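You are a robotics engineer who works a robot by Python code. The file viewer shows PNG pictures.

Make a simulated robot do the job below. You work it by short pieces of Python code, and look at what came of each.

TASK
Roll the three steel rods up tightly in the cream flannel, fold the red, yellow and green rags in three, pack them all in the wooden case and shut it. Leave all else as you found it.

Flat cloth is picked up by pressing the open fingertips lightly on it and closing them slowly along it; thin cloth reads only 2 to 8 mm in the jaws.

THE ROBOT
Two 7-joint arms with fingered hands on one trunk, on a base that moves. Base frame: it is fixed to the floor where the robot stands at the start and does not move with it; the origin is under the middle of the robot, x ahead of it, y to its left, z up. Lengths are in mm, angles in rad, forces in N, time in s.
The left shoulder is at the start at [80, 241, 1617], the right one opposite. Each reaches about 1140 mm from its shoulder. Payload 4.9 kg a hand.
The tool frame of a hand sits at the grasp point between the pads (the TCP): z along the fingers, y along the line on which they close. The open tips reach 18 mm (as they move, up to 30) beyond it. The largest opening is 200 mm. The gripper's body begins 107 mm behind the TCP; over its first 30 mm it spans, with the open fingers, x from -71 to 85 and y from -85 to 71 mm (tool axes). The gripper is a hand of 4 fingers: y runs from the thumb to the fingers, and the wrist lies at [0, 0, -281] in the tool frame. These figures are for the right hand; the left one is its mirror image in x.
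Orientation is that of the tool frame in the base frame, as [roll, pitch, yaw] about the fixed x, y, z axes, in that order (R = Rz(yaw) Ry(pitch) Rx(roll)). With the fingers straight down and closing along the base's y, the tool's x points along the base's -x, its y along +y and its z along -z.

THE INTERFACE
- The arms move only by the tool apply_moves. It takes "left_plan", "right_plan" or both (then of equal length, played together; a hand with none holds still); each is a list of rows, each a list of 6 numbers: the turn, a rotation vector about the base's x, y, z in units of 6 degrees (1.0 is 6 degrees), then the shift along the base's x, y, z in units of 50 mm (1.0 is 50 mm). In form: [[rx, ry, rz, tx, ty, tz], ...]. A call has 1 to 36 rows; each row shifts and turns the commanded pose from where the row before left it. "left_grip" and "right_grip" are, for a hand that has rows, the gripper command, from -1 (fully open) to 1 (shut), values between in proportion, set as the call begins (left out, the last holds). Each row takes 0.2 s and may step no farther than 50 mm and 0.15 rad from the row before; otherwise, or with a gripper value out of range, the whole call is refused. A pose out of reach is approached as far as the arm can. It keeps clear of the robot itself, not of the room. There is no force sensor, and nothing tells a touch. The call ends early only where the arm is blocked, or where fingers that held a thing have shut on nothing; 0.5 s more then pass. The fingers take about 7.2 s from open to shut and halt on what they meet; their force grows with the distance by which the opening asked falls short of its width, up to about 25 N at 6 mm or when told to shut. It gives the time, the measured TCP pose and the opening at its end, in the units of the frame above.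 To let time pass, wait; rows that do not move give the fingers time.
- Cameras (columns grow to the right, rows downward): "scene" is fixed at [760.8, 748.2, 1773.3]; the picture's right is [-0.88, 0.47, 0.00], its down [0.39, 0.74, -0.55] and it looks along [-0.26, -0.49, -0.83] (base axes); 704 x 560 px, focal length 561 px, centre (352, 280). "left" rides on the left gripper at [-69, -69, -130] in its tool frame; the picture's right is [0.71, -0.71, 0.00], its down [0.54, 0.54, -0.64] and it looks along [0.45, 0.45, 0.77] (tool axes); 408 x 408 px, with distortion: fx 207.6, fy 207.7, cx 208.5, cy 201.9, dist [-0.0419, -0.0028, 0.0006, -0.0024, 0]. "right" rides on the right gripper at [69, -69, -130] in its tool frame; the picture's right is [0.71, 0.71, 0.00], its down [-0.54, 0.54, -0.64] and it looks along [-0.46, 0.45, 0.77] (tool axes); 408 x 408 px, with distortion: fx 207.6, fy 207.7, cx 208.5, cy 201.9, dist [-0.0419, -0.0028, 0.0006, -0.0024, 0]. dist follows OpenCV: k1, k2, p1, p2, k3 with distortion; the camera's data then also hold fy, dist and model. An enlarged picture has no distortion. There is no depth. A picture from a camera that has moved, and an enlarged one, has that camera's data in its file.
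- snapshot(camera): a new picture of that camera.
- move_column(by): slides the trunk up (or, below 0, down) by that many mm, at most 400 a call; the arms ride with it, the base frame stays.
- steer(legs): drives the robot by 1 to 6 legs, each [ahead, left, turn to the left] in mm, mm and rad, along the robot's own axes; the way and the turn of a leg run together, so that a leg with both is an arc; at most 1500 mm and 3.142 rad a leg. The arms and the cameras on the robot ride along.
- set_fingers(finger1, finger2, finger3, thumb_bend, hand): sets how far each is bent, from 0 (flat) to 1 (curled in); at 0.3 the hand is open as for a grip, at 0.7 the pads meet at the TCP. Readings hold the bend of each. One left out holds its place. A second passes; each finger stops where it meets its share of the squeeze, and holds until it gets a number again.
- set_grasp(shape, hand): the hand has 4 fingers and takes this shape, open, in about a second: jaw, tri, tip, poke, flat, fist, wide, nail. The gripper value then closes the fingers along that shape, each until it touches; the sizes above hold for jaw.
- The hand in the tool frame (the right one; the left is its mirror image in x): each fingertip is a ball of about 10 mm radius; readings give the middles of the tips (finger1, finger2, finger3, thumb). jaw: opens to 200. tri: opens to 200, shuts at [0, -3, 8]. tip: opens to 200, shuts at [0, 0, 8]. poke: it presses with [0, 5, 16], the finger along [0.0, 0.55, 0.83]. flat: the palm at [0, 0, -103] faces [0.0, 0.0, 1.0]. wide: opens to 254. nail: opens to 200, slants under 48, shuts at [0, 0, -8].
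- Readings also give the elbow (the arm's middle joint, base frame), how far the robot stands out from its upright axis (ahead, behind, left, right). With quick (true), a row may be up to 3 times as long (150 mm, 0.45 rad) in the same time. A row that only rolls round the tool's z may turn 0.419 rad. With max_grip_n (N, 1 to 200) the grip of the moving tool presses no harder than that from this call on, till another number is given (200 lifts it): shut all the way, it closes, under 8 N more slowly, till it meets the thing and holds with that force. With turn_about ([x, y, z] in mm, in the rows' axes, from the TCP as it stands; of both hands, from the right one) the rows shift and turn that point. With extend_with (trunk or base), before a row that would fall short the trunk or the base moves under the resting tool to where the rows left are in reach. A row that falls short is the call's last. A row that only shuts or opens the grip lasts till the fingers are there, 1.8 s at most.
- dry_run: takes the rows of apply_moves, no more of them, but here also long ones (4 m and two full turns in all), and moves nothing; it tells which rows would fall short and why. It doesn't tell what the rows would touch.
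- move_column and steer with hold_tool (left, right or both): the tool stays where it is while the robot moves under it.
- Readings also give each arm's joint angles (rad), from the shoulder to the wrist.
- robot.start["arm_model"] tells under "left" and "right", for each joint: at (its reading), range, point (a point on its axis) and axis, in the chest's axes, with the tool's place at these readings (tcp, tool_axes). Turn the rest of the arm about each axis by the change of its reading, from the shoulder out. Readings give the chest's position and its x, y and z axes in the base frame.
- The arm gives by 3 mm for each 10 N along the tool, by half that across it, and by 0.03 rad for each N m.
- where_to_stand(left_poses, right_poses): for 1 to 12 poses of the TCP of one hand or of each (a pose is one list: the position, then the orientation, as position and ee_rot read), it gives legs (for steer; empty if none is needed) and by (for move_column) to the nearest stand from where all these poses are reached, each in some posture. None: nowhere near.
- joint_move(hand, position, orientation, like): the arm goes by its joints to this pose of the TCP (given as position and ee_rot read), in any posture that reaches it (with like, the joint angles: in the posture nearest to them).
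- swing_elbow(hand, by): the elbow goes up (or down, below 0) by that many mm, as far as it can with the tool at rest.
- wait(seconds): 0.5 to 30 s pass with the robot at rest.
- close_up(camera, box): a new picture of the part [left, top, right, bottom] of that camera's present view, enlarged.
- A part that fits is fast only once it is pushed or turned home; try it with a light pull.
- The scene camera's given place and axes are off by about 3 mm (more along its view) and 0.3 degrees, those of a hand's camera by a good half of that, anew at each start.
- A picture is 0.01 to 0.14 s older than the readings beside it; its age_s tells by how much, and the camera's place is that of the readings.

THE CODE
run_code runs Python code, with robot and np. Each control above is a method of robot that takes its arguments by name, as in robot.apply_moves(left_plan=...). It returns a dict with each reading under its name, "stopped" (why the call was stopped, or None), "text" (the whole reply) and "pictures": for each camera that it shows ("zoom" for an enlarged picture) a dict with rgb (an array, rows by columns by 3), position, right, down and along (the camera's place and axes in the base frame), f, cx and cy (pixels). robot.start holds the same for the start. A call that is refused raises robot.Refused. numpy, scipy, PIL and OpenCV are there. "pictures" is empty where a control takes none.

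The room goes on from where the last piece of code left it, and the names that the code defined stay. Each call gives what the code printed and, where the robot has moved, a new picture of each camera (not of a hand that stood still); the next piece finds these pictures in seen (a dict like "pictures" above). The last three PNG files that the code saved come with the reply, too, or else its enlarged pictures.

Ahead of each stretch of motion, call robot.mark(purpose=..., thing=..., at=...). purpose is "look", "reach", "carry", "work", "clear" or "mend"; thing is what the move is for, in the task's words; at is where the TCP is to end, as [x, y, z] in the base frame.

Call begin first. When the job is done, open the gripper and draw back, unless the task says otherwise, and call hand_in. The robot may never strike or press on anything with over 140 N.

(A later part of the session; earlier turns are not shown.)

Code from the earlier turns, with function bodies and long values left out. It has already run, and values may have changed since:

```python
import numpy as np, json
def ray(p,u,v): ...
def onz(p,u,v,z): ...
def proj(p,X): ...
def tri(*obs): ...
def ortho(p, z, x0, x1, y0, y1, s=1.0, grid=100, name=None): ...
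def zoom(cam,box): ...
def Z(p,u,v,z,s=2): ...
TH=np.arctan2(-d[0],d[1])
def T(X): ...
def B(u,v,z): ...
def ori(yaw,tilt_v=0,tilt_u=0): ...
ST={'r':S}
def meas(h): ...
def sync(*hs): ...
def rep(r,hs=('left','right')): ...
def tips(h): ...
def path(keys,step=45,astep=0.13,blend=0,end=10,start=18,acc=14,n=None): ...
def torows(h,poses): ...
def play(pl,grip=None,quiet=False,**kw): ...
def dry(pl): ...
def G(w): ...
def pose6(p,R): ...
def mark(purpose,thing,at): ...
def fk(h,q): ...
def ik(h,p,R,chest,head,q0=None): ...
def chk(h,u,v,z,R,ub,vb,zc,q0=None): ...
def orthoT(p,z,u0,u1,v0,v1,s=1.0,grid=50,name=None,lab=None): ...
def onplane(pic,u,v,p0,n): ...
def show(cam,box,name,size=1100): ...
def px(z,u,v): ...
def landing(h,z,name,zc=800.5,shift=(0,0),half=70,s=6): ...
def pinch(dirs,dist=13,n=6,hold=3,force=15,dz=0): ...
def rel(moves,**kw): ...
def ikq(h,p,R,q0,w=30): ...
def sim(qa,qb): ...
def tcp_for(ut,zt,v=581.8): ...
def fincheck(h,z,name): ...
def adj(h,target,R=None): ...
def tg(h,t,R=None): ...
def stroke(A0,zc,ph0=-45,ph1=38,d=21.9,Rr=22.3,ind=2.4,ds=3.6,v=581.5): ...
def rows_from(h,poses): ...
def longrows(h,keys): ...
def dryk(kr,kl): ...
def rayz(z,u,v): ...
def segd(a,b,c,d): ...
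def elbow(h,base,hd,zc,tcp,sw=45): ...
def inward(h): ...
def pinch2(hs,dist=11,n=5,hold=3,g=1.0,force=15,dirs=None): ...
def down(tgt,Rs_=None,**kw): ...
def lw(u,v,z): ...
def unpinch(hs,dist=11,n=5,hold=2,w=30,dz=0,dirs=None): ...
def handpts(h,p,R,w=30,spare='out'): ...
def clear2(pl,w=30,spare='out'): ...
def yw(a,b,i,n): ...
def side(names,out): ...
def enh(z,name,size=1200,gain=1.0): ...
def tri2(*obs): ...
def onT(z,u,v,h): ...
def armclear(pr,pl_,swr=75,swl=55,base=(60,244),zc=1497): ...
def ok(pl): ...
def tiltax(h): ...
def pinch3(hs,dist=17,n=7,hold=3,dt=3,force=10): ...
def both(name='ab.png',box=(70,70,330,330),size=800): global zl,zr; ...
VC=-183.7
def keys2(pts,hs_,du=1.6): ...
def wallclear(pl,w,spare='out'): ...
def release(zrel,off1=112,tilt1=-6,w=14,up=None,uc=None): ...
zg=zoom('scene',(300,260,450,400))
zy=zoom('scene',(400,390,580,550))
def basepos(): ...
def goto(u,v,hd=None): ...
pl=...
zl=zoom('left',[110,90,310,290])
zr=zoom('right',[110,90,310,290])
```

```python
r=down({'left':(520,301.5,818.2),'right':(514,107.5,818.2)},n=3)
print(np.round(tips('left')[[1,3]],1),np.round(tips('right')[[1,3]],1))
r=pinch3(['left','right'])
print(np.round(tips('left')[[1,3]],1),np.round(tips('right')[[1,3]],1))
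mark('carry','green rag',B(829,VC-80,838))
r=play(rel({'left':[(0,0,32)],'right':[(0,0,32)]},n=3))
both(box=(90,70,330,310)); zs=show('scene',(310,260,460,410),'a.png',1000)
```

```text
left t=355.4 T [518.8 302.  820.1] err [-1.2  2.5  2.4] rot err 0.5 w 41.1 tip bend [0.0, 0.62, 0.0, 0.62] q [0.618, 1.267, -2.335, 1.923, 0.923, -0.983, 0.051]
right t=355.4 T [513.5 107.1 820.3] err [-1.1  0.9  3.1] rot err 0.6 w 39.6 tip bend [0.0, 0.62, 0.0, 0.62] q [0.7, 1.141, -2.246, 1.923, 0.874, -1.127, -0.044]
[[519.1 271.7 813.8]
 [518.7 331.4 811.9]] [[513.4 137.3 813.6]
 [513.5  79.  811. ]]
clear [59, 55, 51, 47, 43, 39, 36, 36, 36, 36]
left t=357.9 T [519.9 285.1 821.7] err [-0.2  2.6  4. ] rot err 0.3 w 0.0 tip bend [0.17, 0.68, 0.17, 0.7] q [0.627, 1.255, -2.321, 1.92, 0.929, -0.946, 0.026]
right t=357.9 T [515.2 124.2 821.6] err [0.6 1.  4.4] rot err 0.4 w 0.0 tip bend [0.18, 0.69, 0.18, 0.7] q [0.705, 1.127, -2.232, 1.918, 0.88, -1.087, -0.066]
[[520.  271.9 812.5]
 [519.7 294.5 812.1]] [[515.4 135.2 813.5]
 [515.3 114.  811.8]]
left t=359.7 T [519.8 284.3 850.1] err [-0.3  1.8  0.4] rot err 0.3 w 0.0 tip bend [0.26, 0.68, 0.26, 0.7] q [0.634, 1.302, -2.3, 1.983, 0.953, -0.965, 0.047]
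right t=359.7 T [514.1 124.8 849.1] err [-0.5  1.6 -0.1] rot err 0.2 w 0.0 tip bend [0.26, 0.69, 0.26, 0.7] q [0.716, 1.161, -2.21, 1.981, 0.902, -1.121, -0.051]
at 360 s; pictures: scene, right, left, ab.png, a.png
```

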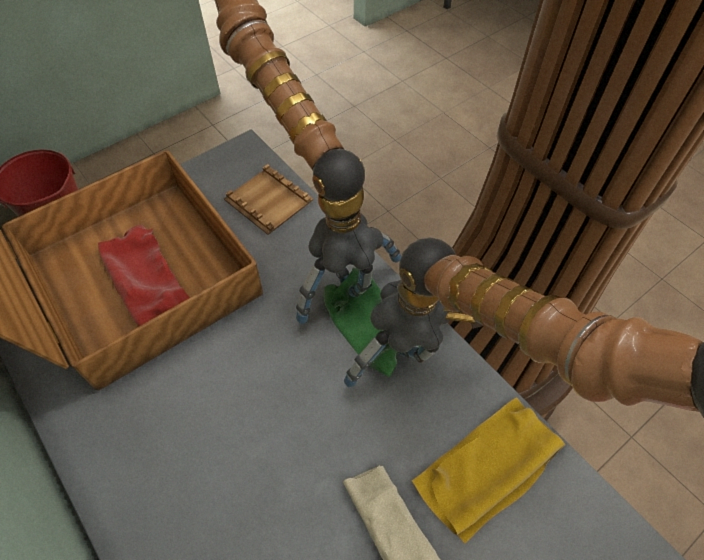

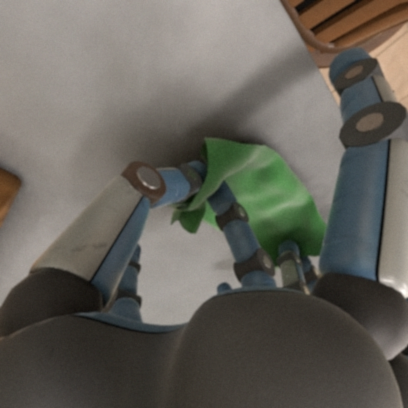

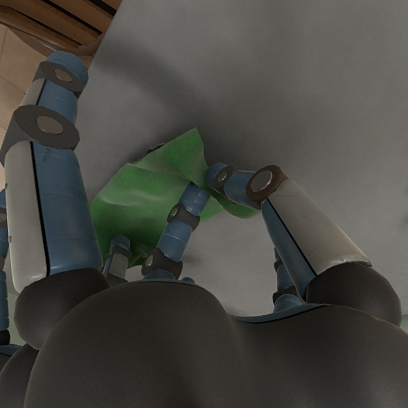

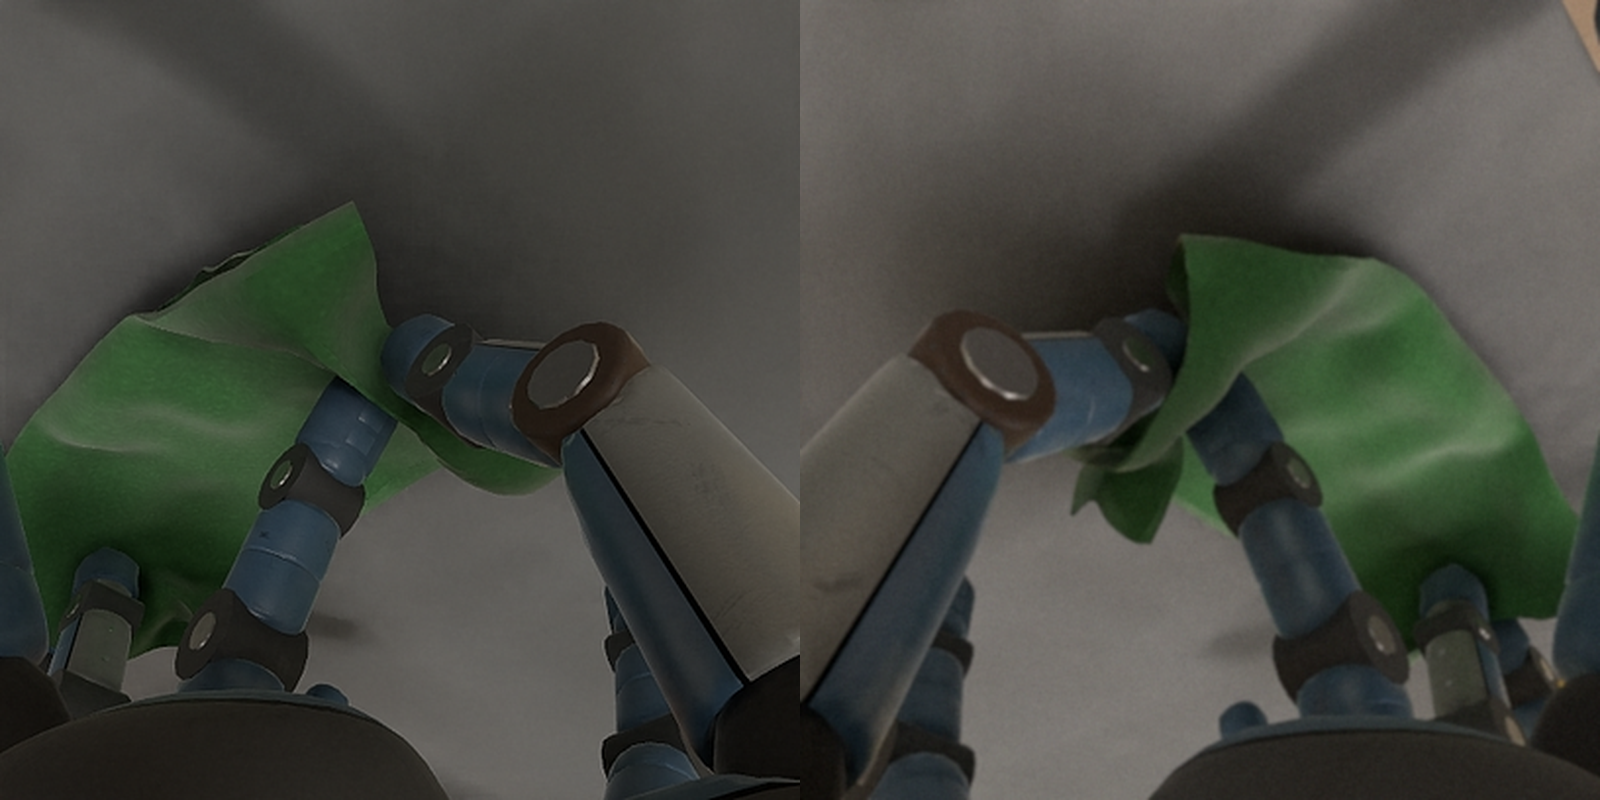

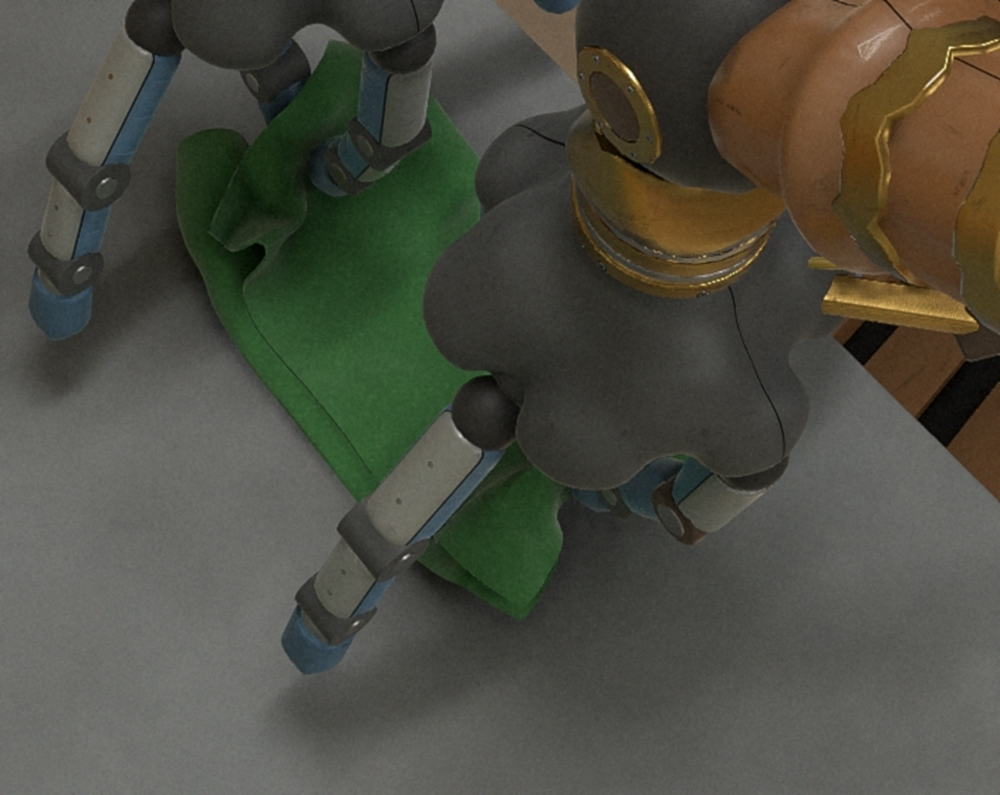

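```python
r=play(rel({'left':[(0,0,55)],'right':[(0,0,55)]},n=4))
both(box=(90,70,330,310)); zs=show('scene',(300,240,450,390),'a.png',1000)
```

```text
left t=361.1 T [519.3 284.5 904.8] err [-0.8  2.   0.1] rot err 0.3 w 0.0 tip bend [0.26, 0.68, 0.26, 0.7] q [0.653, 1.379, -2.243, 2.089, 1.012, -1.018, 0.065]
right t=361.1 T [514.1 124.9 904.8] err [-0.5  1.7  0.6] rot err 0.1 w 0.0 tip bend [0.26, 0.69, 0.26, 0.7] q [0.724, 1.234, -2.15, 2.087, 0.965, -1.178, -0.017]
at 361 s; pictures: scene, right, left, ab.png, a.png
```

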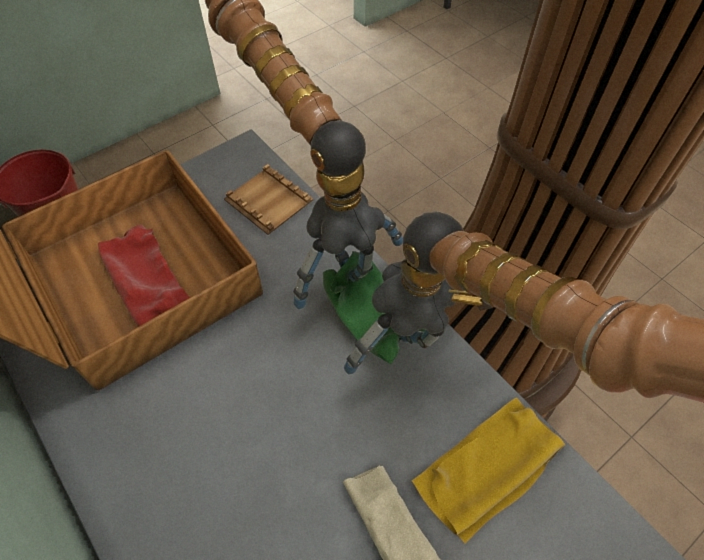

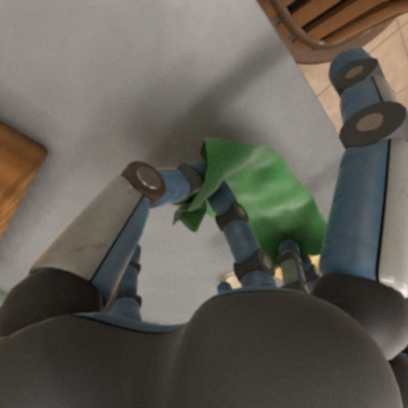

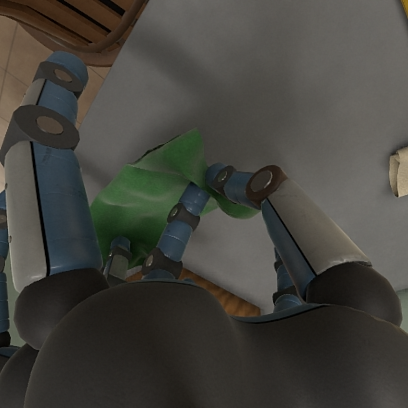

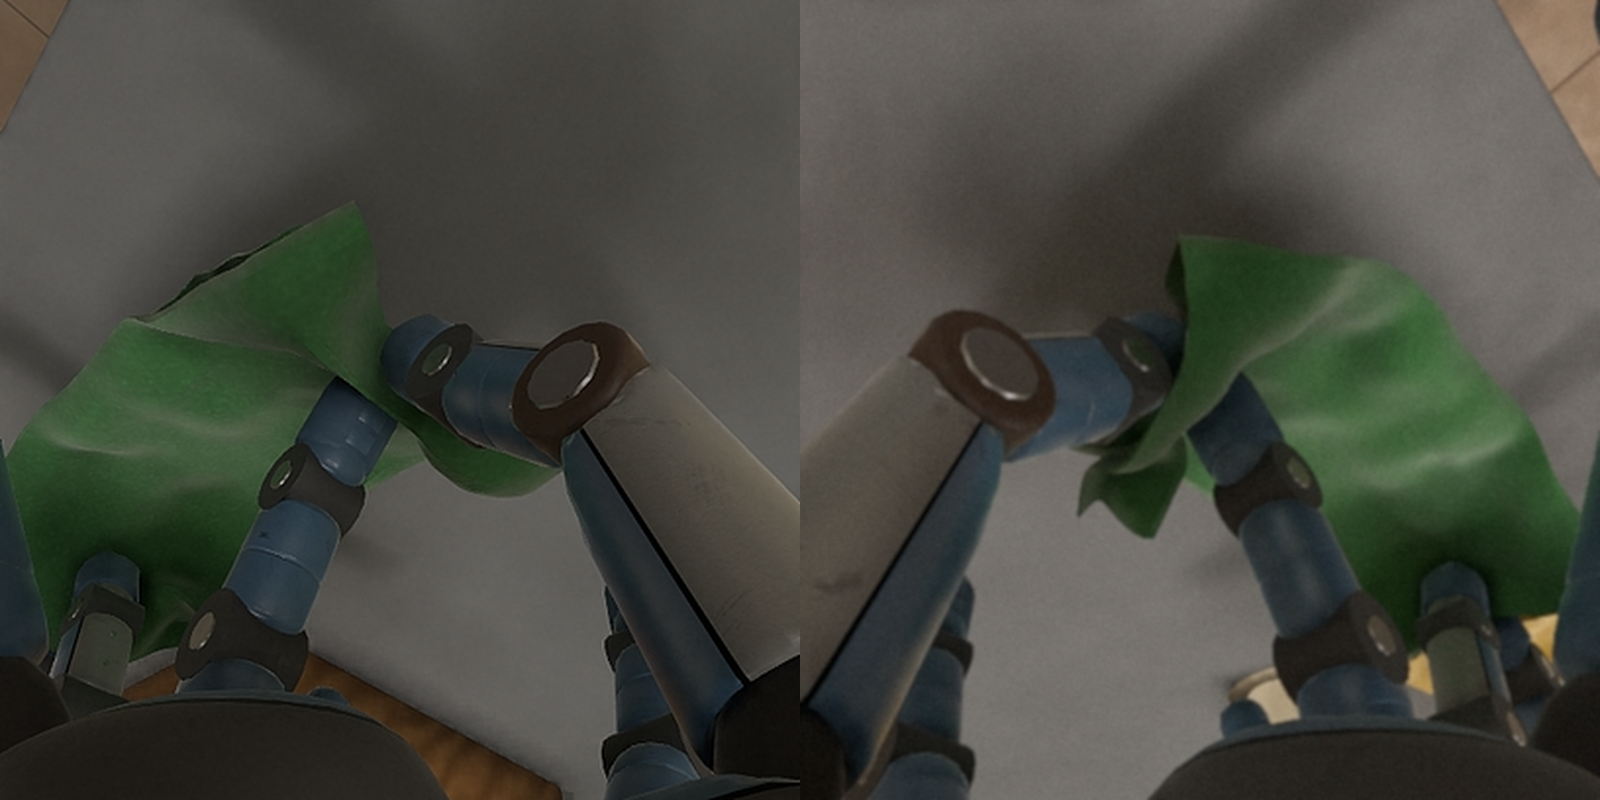

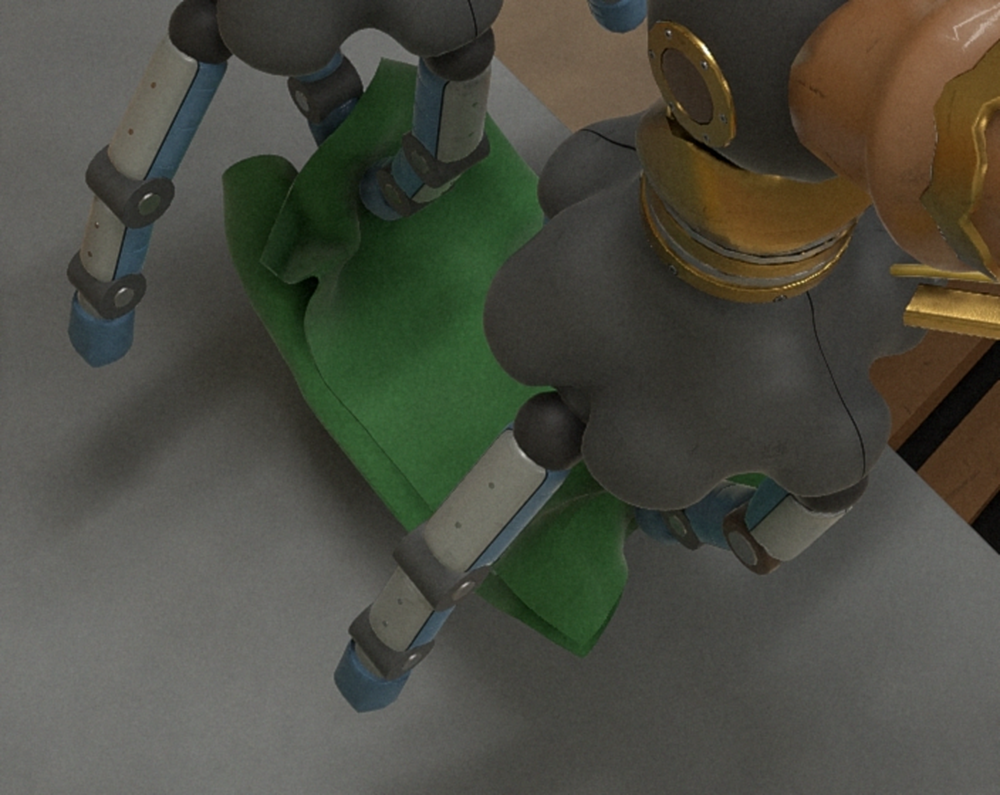

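```python
pl=rel({'left':[(110,0,85),(290,0,95)],'right':[(112,0,85),(292,0,95)]},blend=30)
print(ok(pl),[np.round(T(p)).tolist() for p,_ in pl['right']])
r=play(pl,quiet=True)
(bu,bv),hd=basepos(); vc=(T(meas('left')[0])[1]+T(meas('right')[0])[1])/2
goto(68,bv+(VC-vc))
zs=show('scene',(60,180,200,310),'a.png',1100); both(box=(90,70,330,310))
```

```text
True [[528.0, 123.0, 914.0], [551.0, 123.0, 932.0], [585.0, 123.0, 957.0], [619.0, 123.0, 979.0], [658.0, 123.0, 990.0], [699.0, 123.0, 993.0], [740.0, 123.0, 996.0], [775.0, 123.0, 997.0], [797.0, 123.0, 999.0], [807.0, 123.0, 999.0]]
None [  63.9 -187.5] 0.175 [array([ 817. , -101.4,  999. ]), array([ 814.2, -261.5,  999.5])]
at 366 s; pictures: scene, right, left, a.png, ab.png
```

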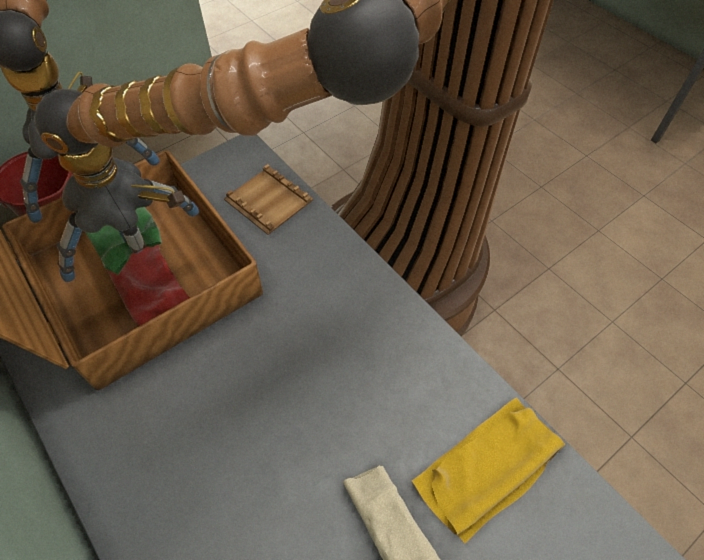

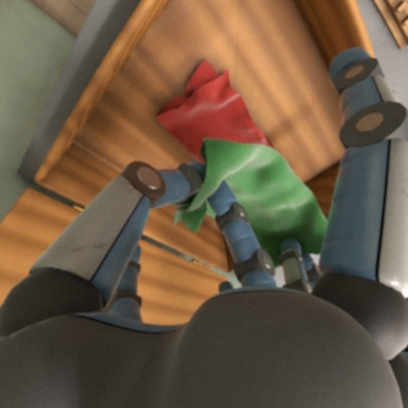

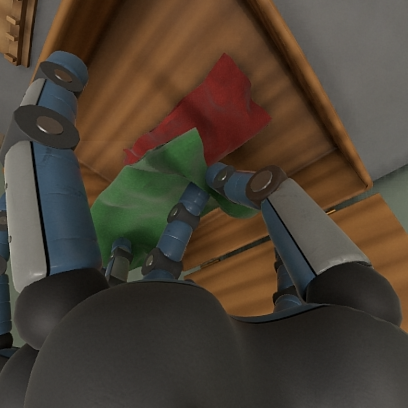

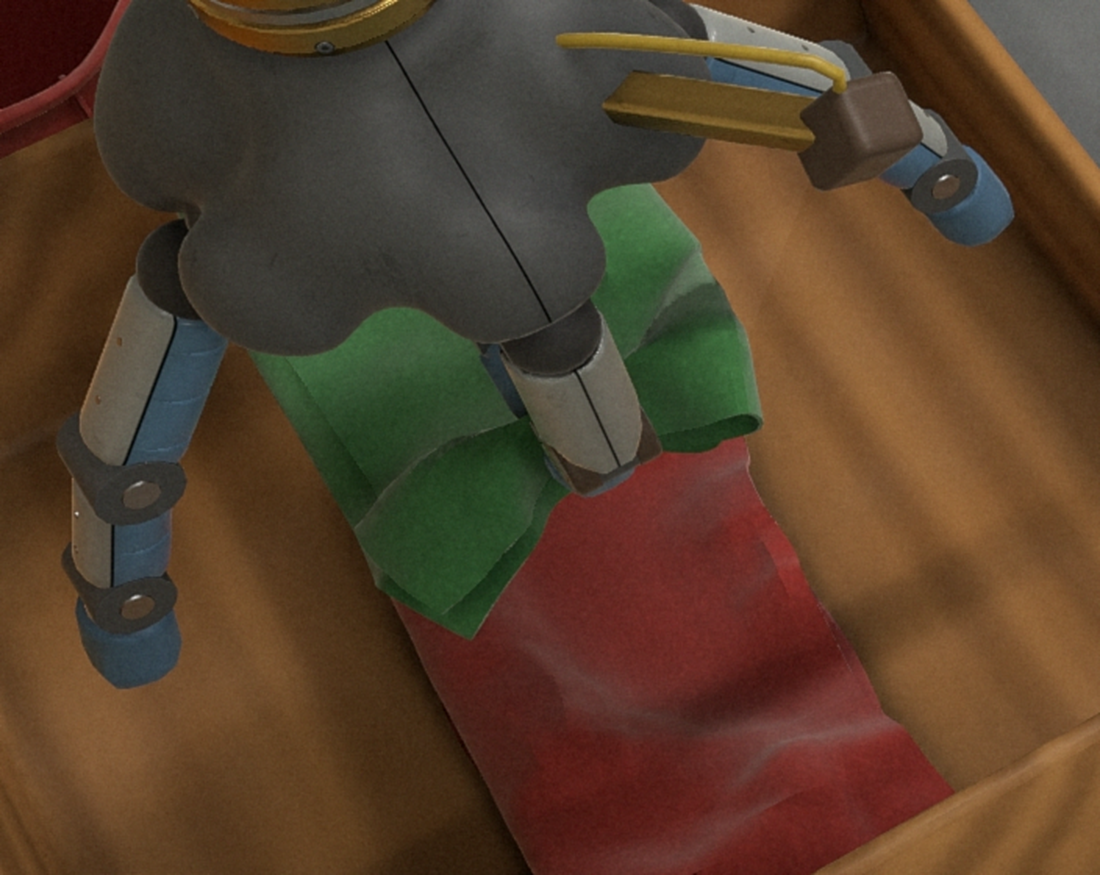

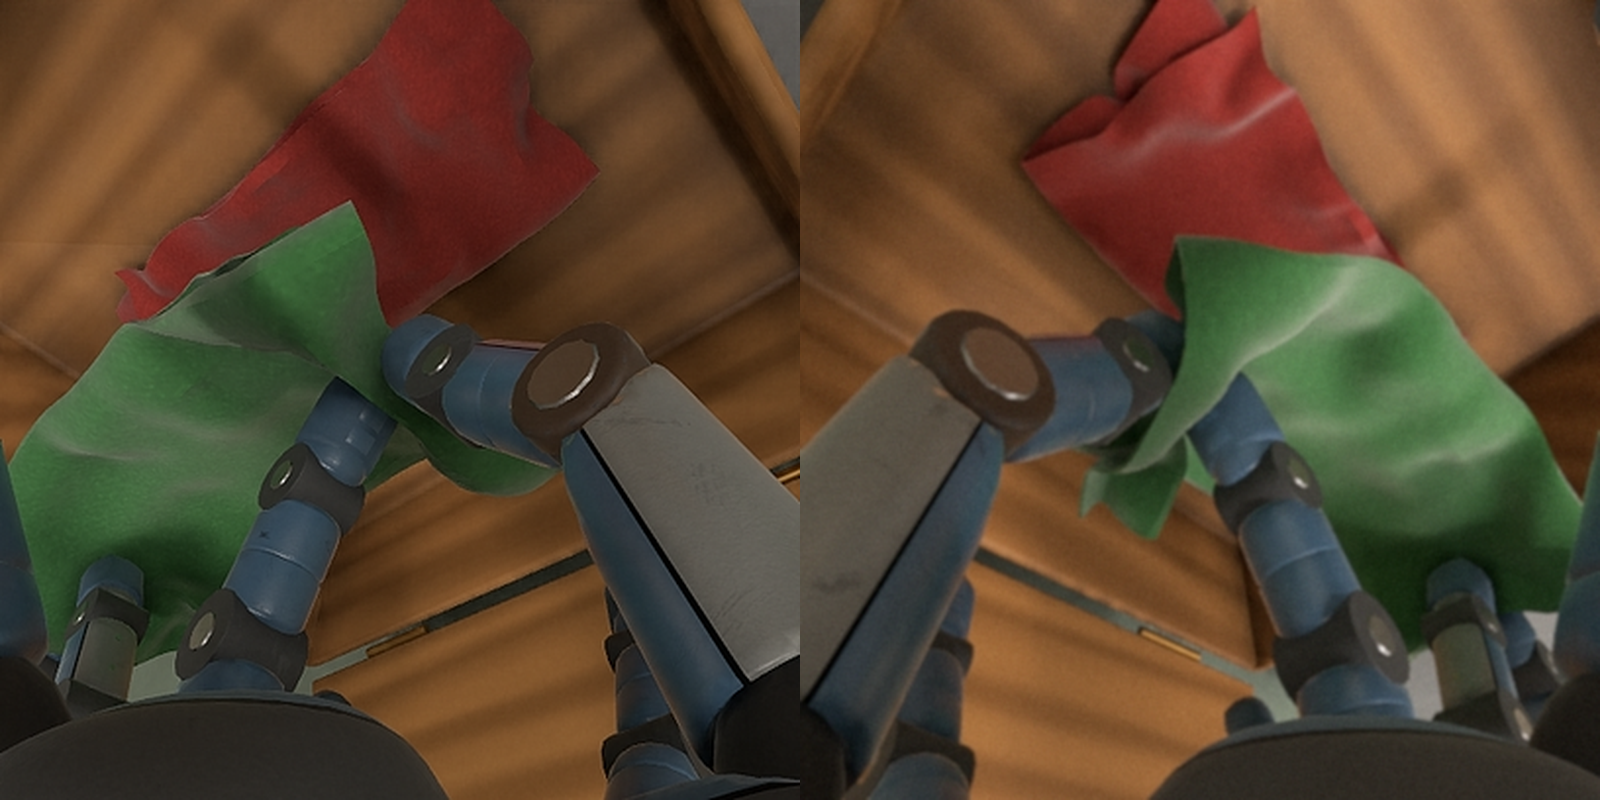

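```python
zl['k']=800/408; zr['k']=800/408
def uz(a,b):
    (o1,d1),(o2,d2)=rayz(*a),rayz(*b); O1,O2=T(o1),T(o2); D1=T(o1+d1)-O1; D2=T(o2+d2)-O2
    t=np.linalg.solve(np.array([[D1[0],-D2[0]],[D1[2],-D2[2]]]),(O2-O1)[[0,2]]); return np.round(O1+t[0]*D1),np.round(O2+t[1]*D2)
print('far',uz((zs,300,440),(zl,385,480)),uz((zs,260,370),(zr,1205-800,495)))
print('near',uz((zs,690,235),(zl,60,395)), tri2((zs,762,420),(zl,352,202)))
print('far corner',tri2((zs,472,638),(zl,562,472)))
zq=show('left',(110,100,230,200),'b.png',1000); zq2=show('right',(170,110,330,240),'c.png',1000)
```

```text
far (array([ 872., -181.,  947.]), array([ 872., -167.,  947.])) (array([ 871., -208.,  950.]), array([ 871., -192.,  950.]))
near (array([ 760., -145.,  986.]), array([ 760., -178.,  986.])) (array([776.4, -72.5, 992.3]), [1.9, 1.9])
far corner (array([867.1, -78.5, 983.2]), [13.9, 13.9])
at 366 s; pictures: b.png, c.png
```

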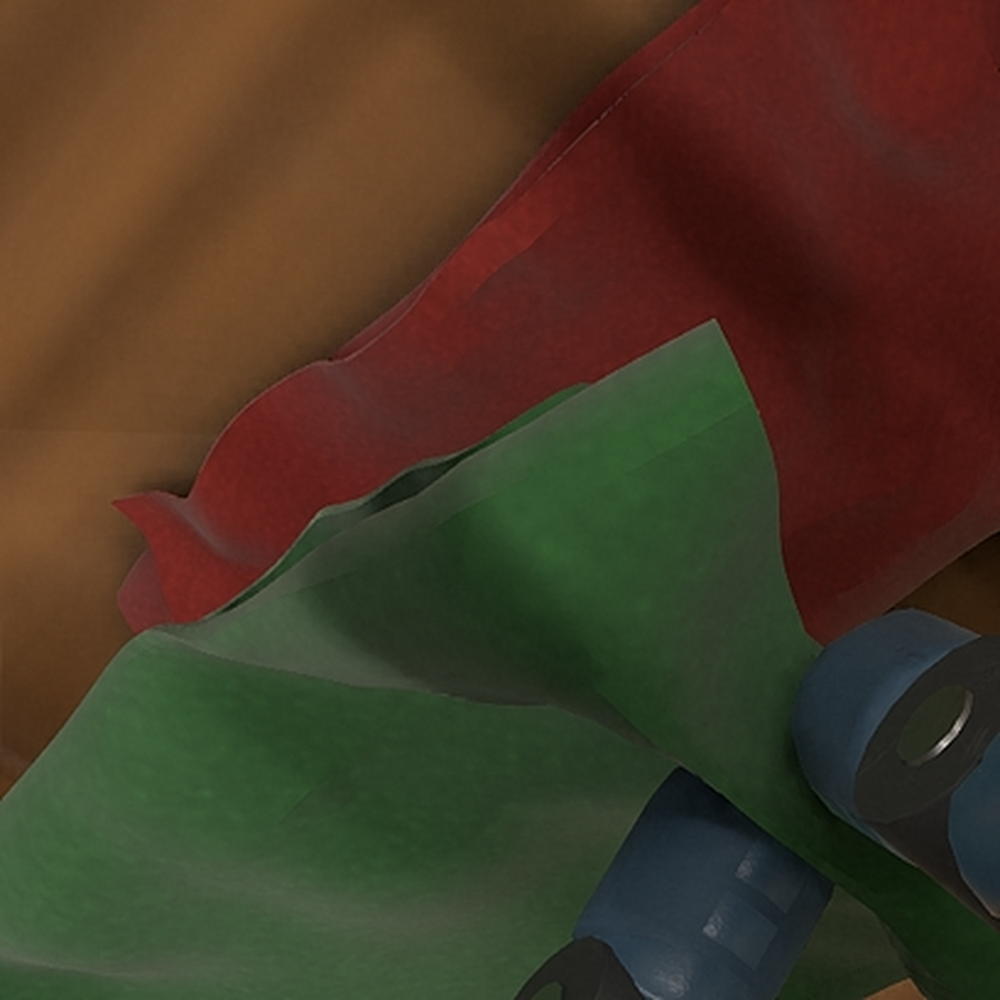

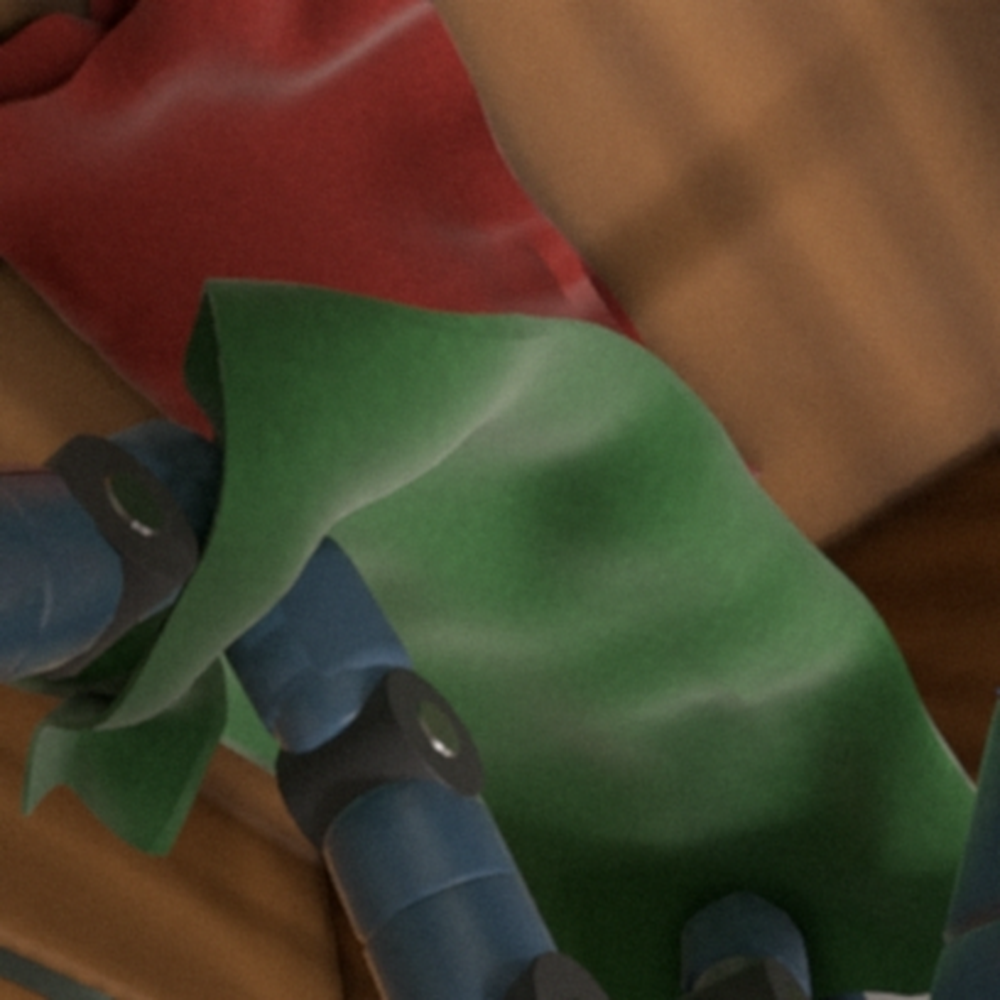

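```python
pL=T(meas('left')[0]); pR=T(meas('right')[0]); hs_=(pL[1]-pR[1])/2
VC0=VC
pl=path(keys2([(829,920),(830,866),(824,840)],hs_),blend=8,end=7,acc=10)
print([np.round(T(p)[[0,2]]).tolist() for p,_ in pl['left']], ok(pl), wallclear(pl,0,'in'))
r=play(pl)
both(box=(90,70,330,310))
zl=zoom('left',(50,70,330,350)); zr=zoom('right',(90,70,370,350))
orthoT(zl,820,730,920,-260,-40,4,grid=20,name='a.png'); orthoT(zr,820,730,920,-330,-110,4,grid=20,name='b.png'); side(['a.png','b.png'],'c.png'); both(box=(90,70,330,310)); zs=show('scene',(40,170,240,370),'a.png',1000)
```

```text
[[820.0, 982.0], [824.0, 957.0], [830.0, 922.0], [831.0, 887.0], [830.0, 862.0], [827.0, 846.0], [826.0, 840.0]] True [999, 999, 40, 39, 30, 29, 27]
left t=369.0 T [ 825.1 -104.5  841.5] err [-0.5 -0.9  1.5] rot err 0.2 w 0.0 tip bend [0.26, 0.68, 0.26, 0.7] q [0.349, 1.251, -2.019, 1.08, 1.555, -0.956, -0.784]
right t=369.0 T [ 822.  -264.8  841. ] err [-0.4 -1.   1. ] rot err 0.0 w 0.0 tip bend [0.26, 0.69, 0.26, 0.7] q [0.363, 1.162, -1.866, 1.079, 1.396, -1.058, -0.777]
at 369 s; pictures: scene, right, left, c.png, ab.png, a.png
```

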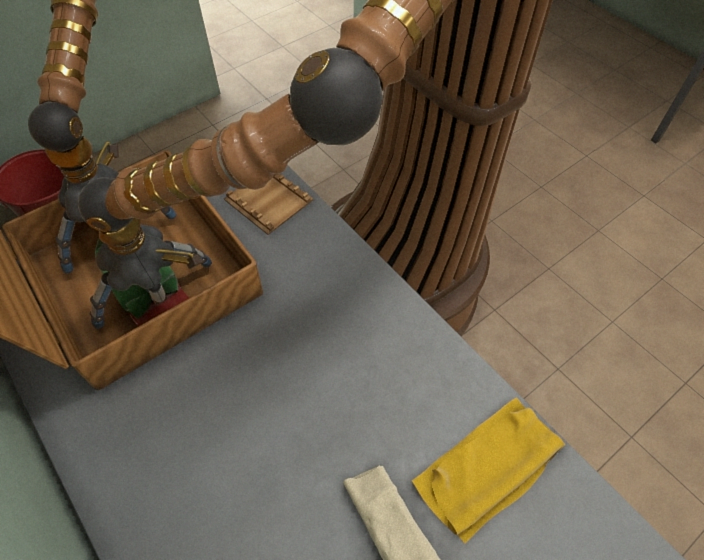

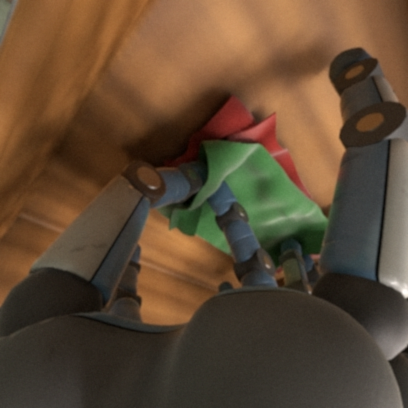

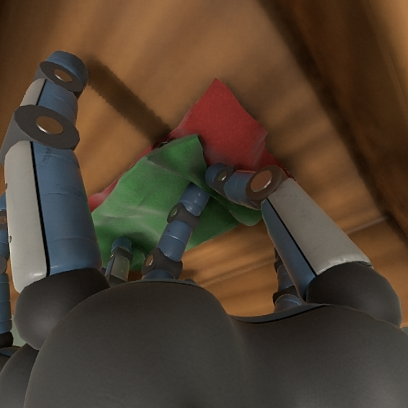

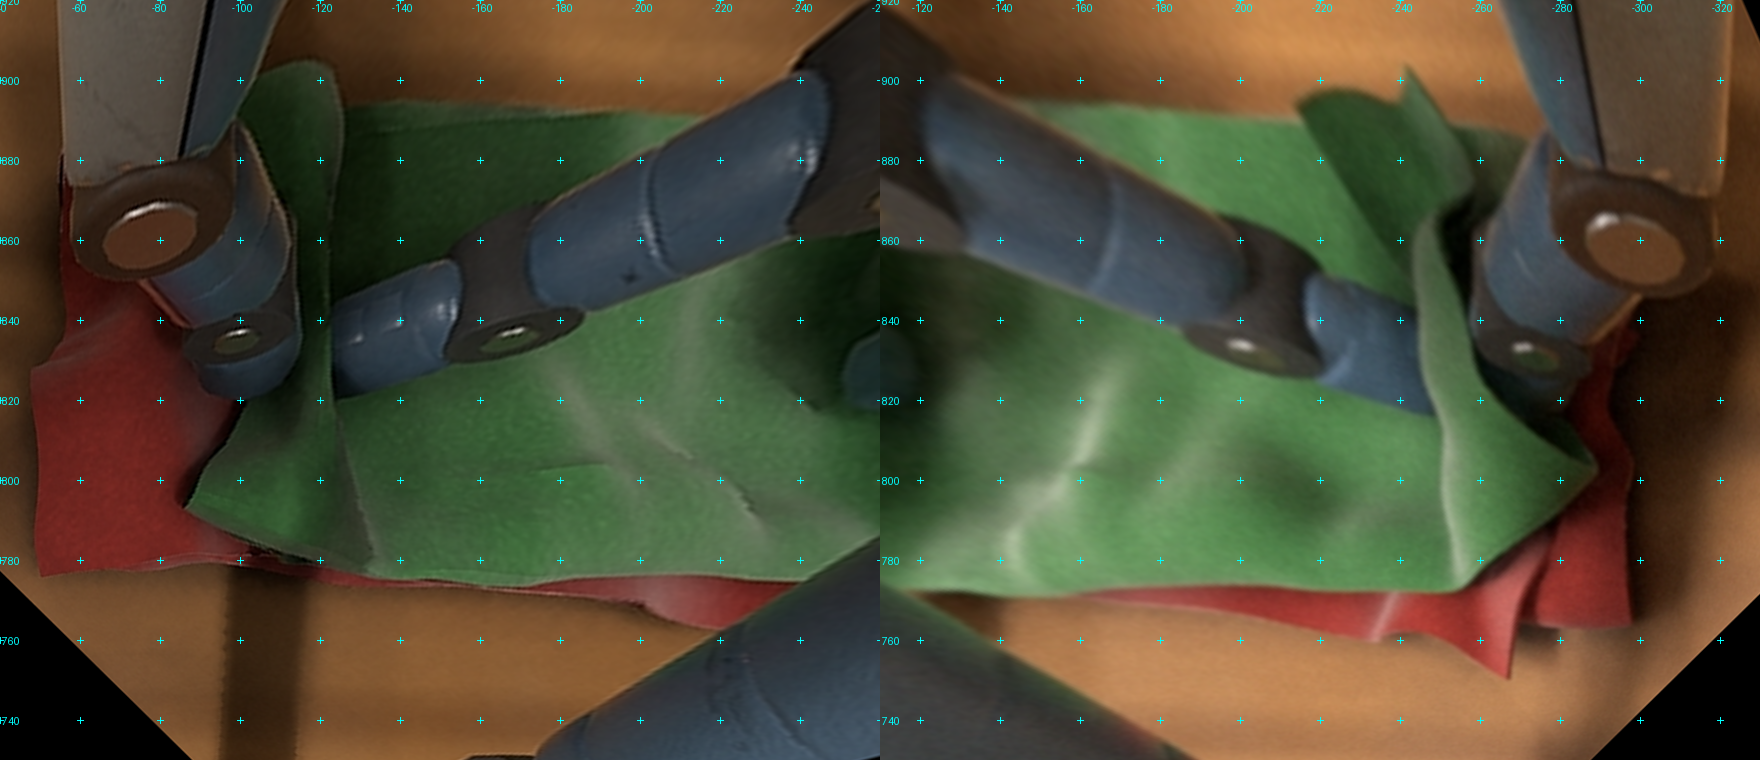

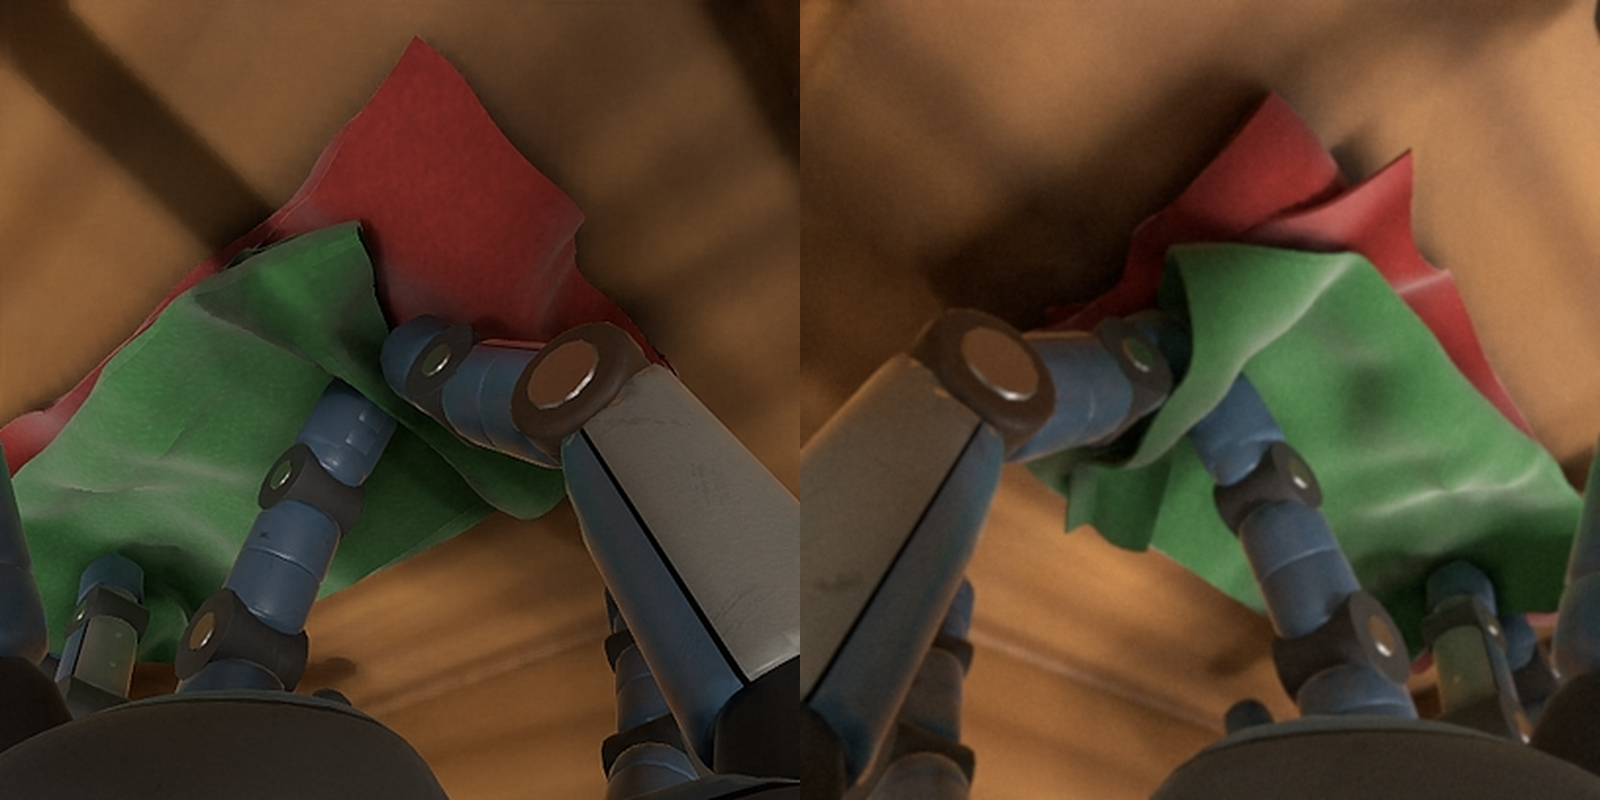

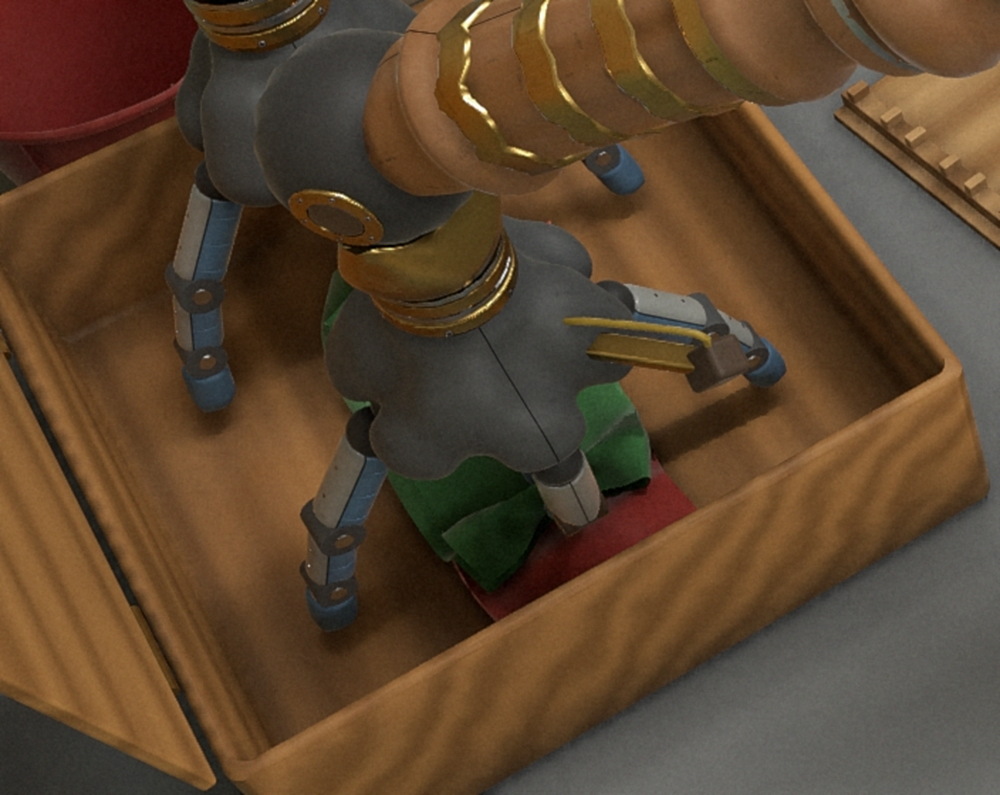

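```python
pl=release(840.5,off1=111)
print(clear2(pl,14),wallclear(pl,14),ok(pl))
mark('clear','green rag',B(822,VC-111,840))
r=play(pl,grip={'left':G(14),'right':G(14)})
print(np.round(tips('left')[[1,3]],1),np.round(tips('right')[[1,3]],1))
both(box=(90,70,330,310)); zs=show('scene',(40,170,240,370),'a.png',1000)
```

```text
[37, 38, 40, 40, 39, 43, 51] [13, 13, 13, 13, 13, 10, 5] True
left t=370.9 T [825.5 -73.2 840.2] err [-0.1 -1.4  1.2] rot err 0.3 w 13.7 tip bend [0.0, 0.66, 0.0, 0.67] q [0.278, 1.288, -2.091, 1.056, 1.475, -1.058, -0.663]
right t=370.9 T [ 821.8 -295.3  839.7] err [-0.6 -1.7  0.2] rot err 0.4 w 12.3 tip bend [0.16, 0.7, 0.15, 0.68] q [0.295, 1.211, -1.95, 1.056, 1.335, -1.147, -0.67]
[[825.3 -90.3 829.9]
 [825.7 -55.1 834.2]] [[ 822.  -284.5  832.4]
 [ 821.5 -308.   834.4]]
at 371 s; pictures: scene, right, left, ab.png, a.png
```

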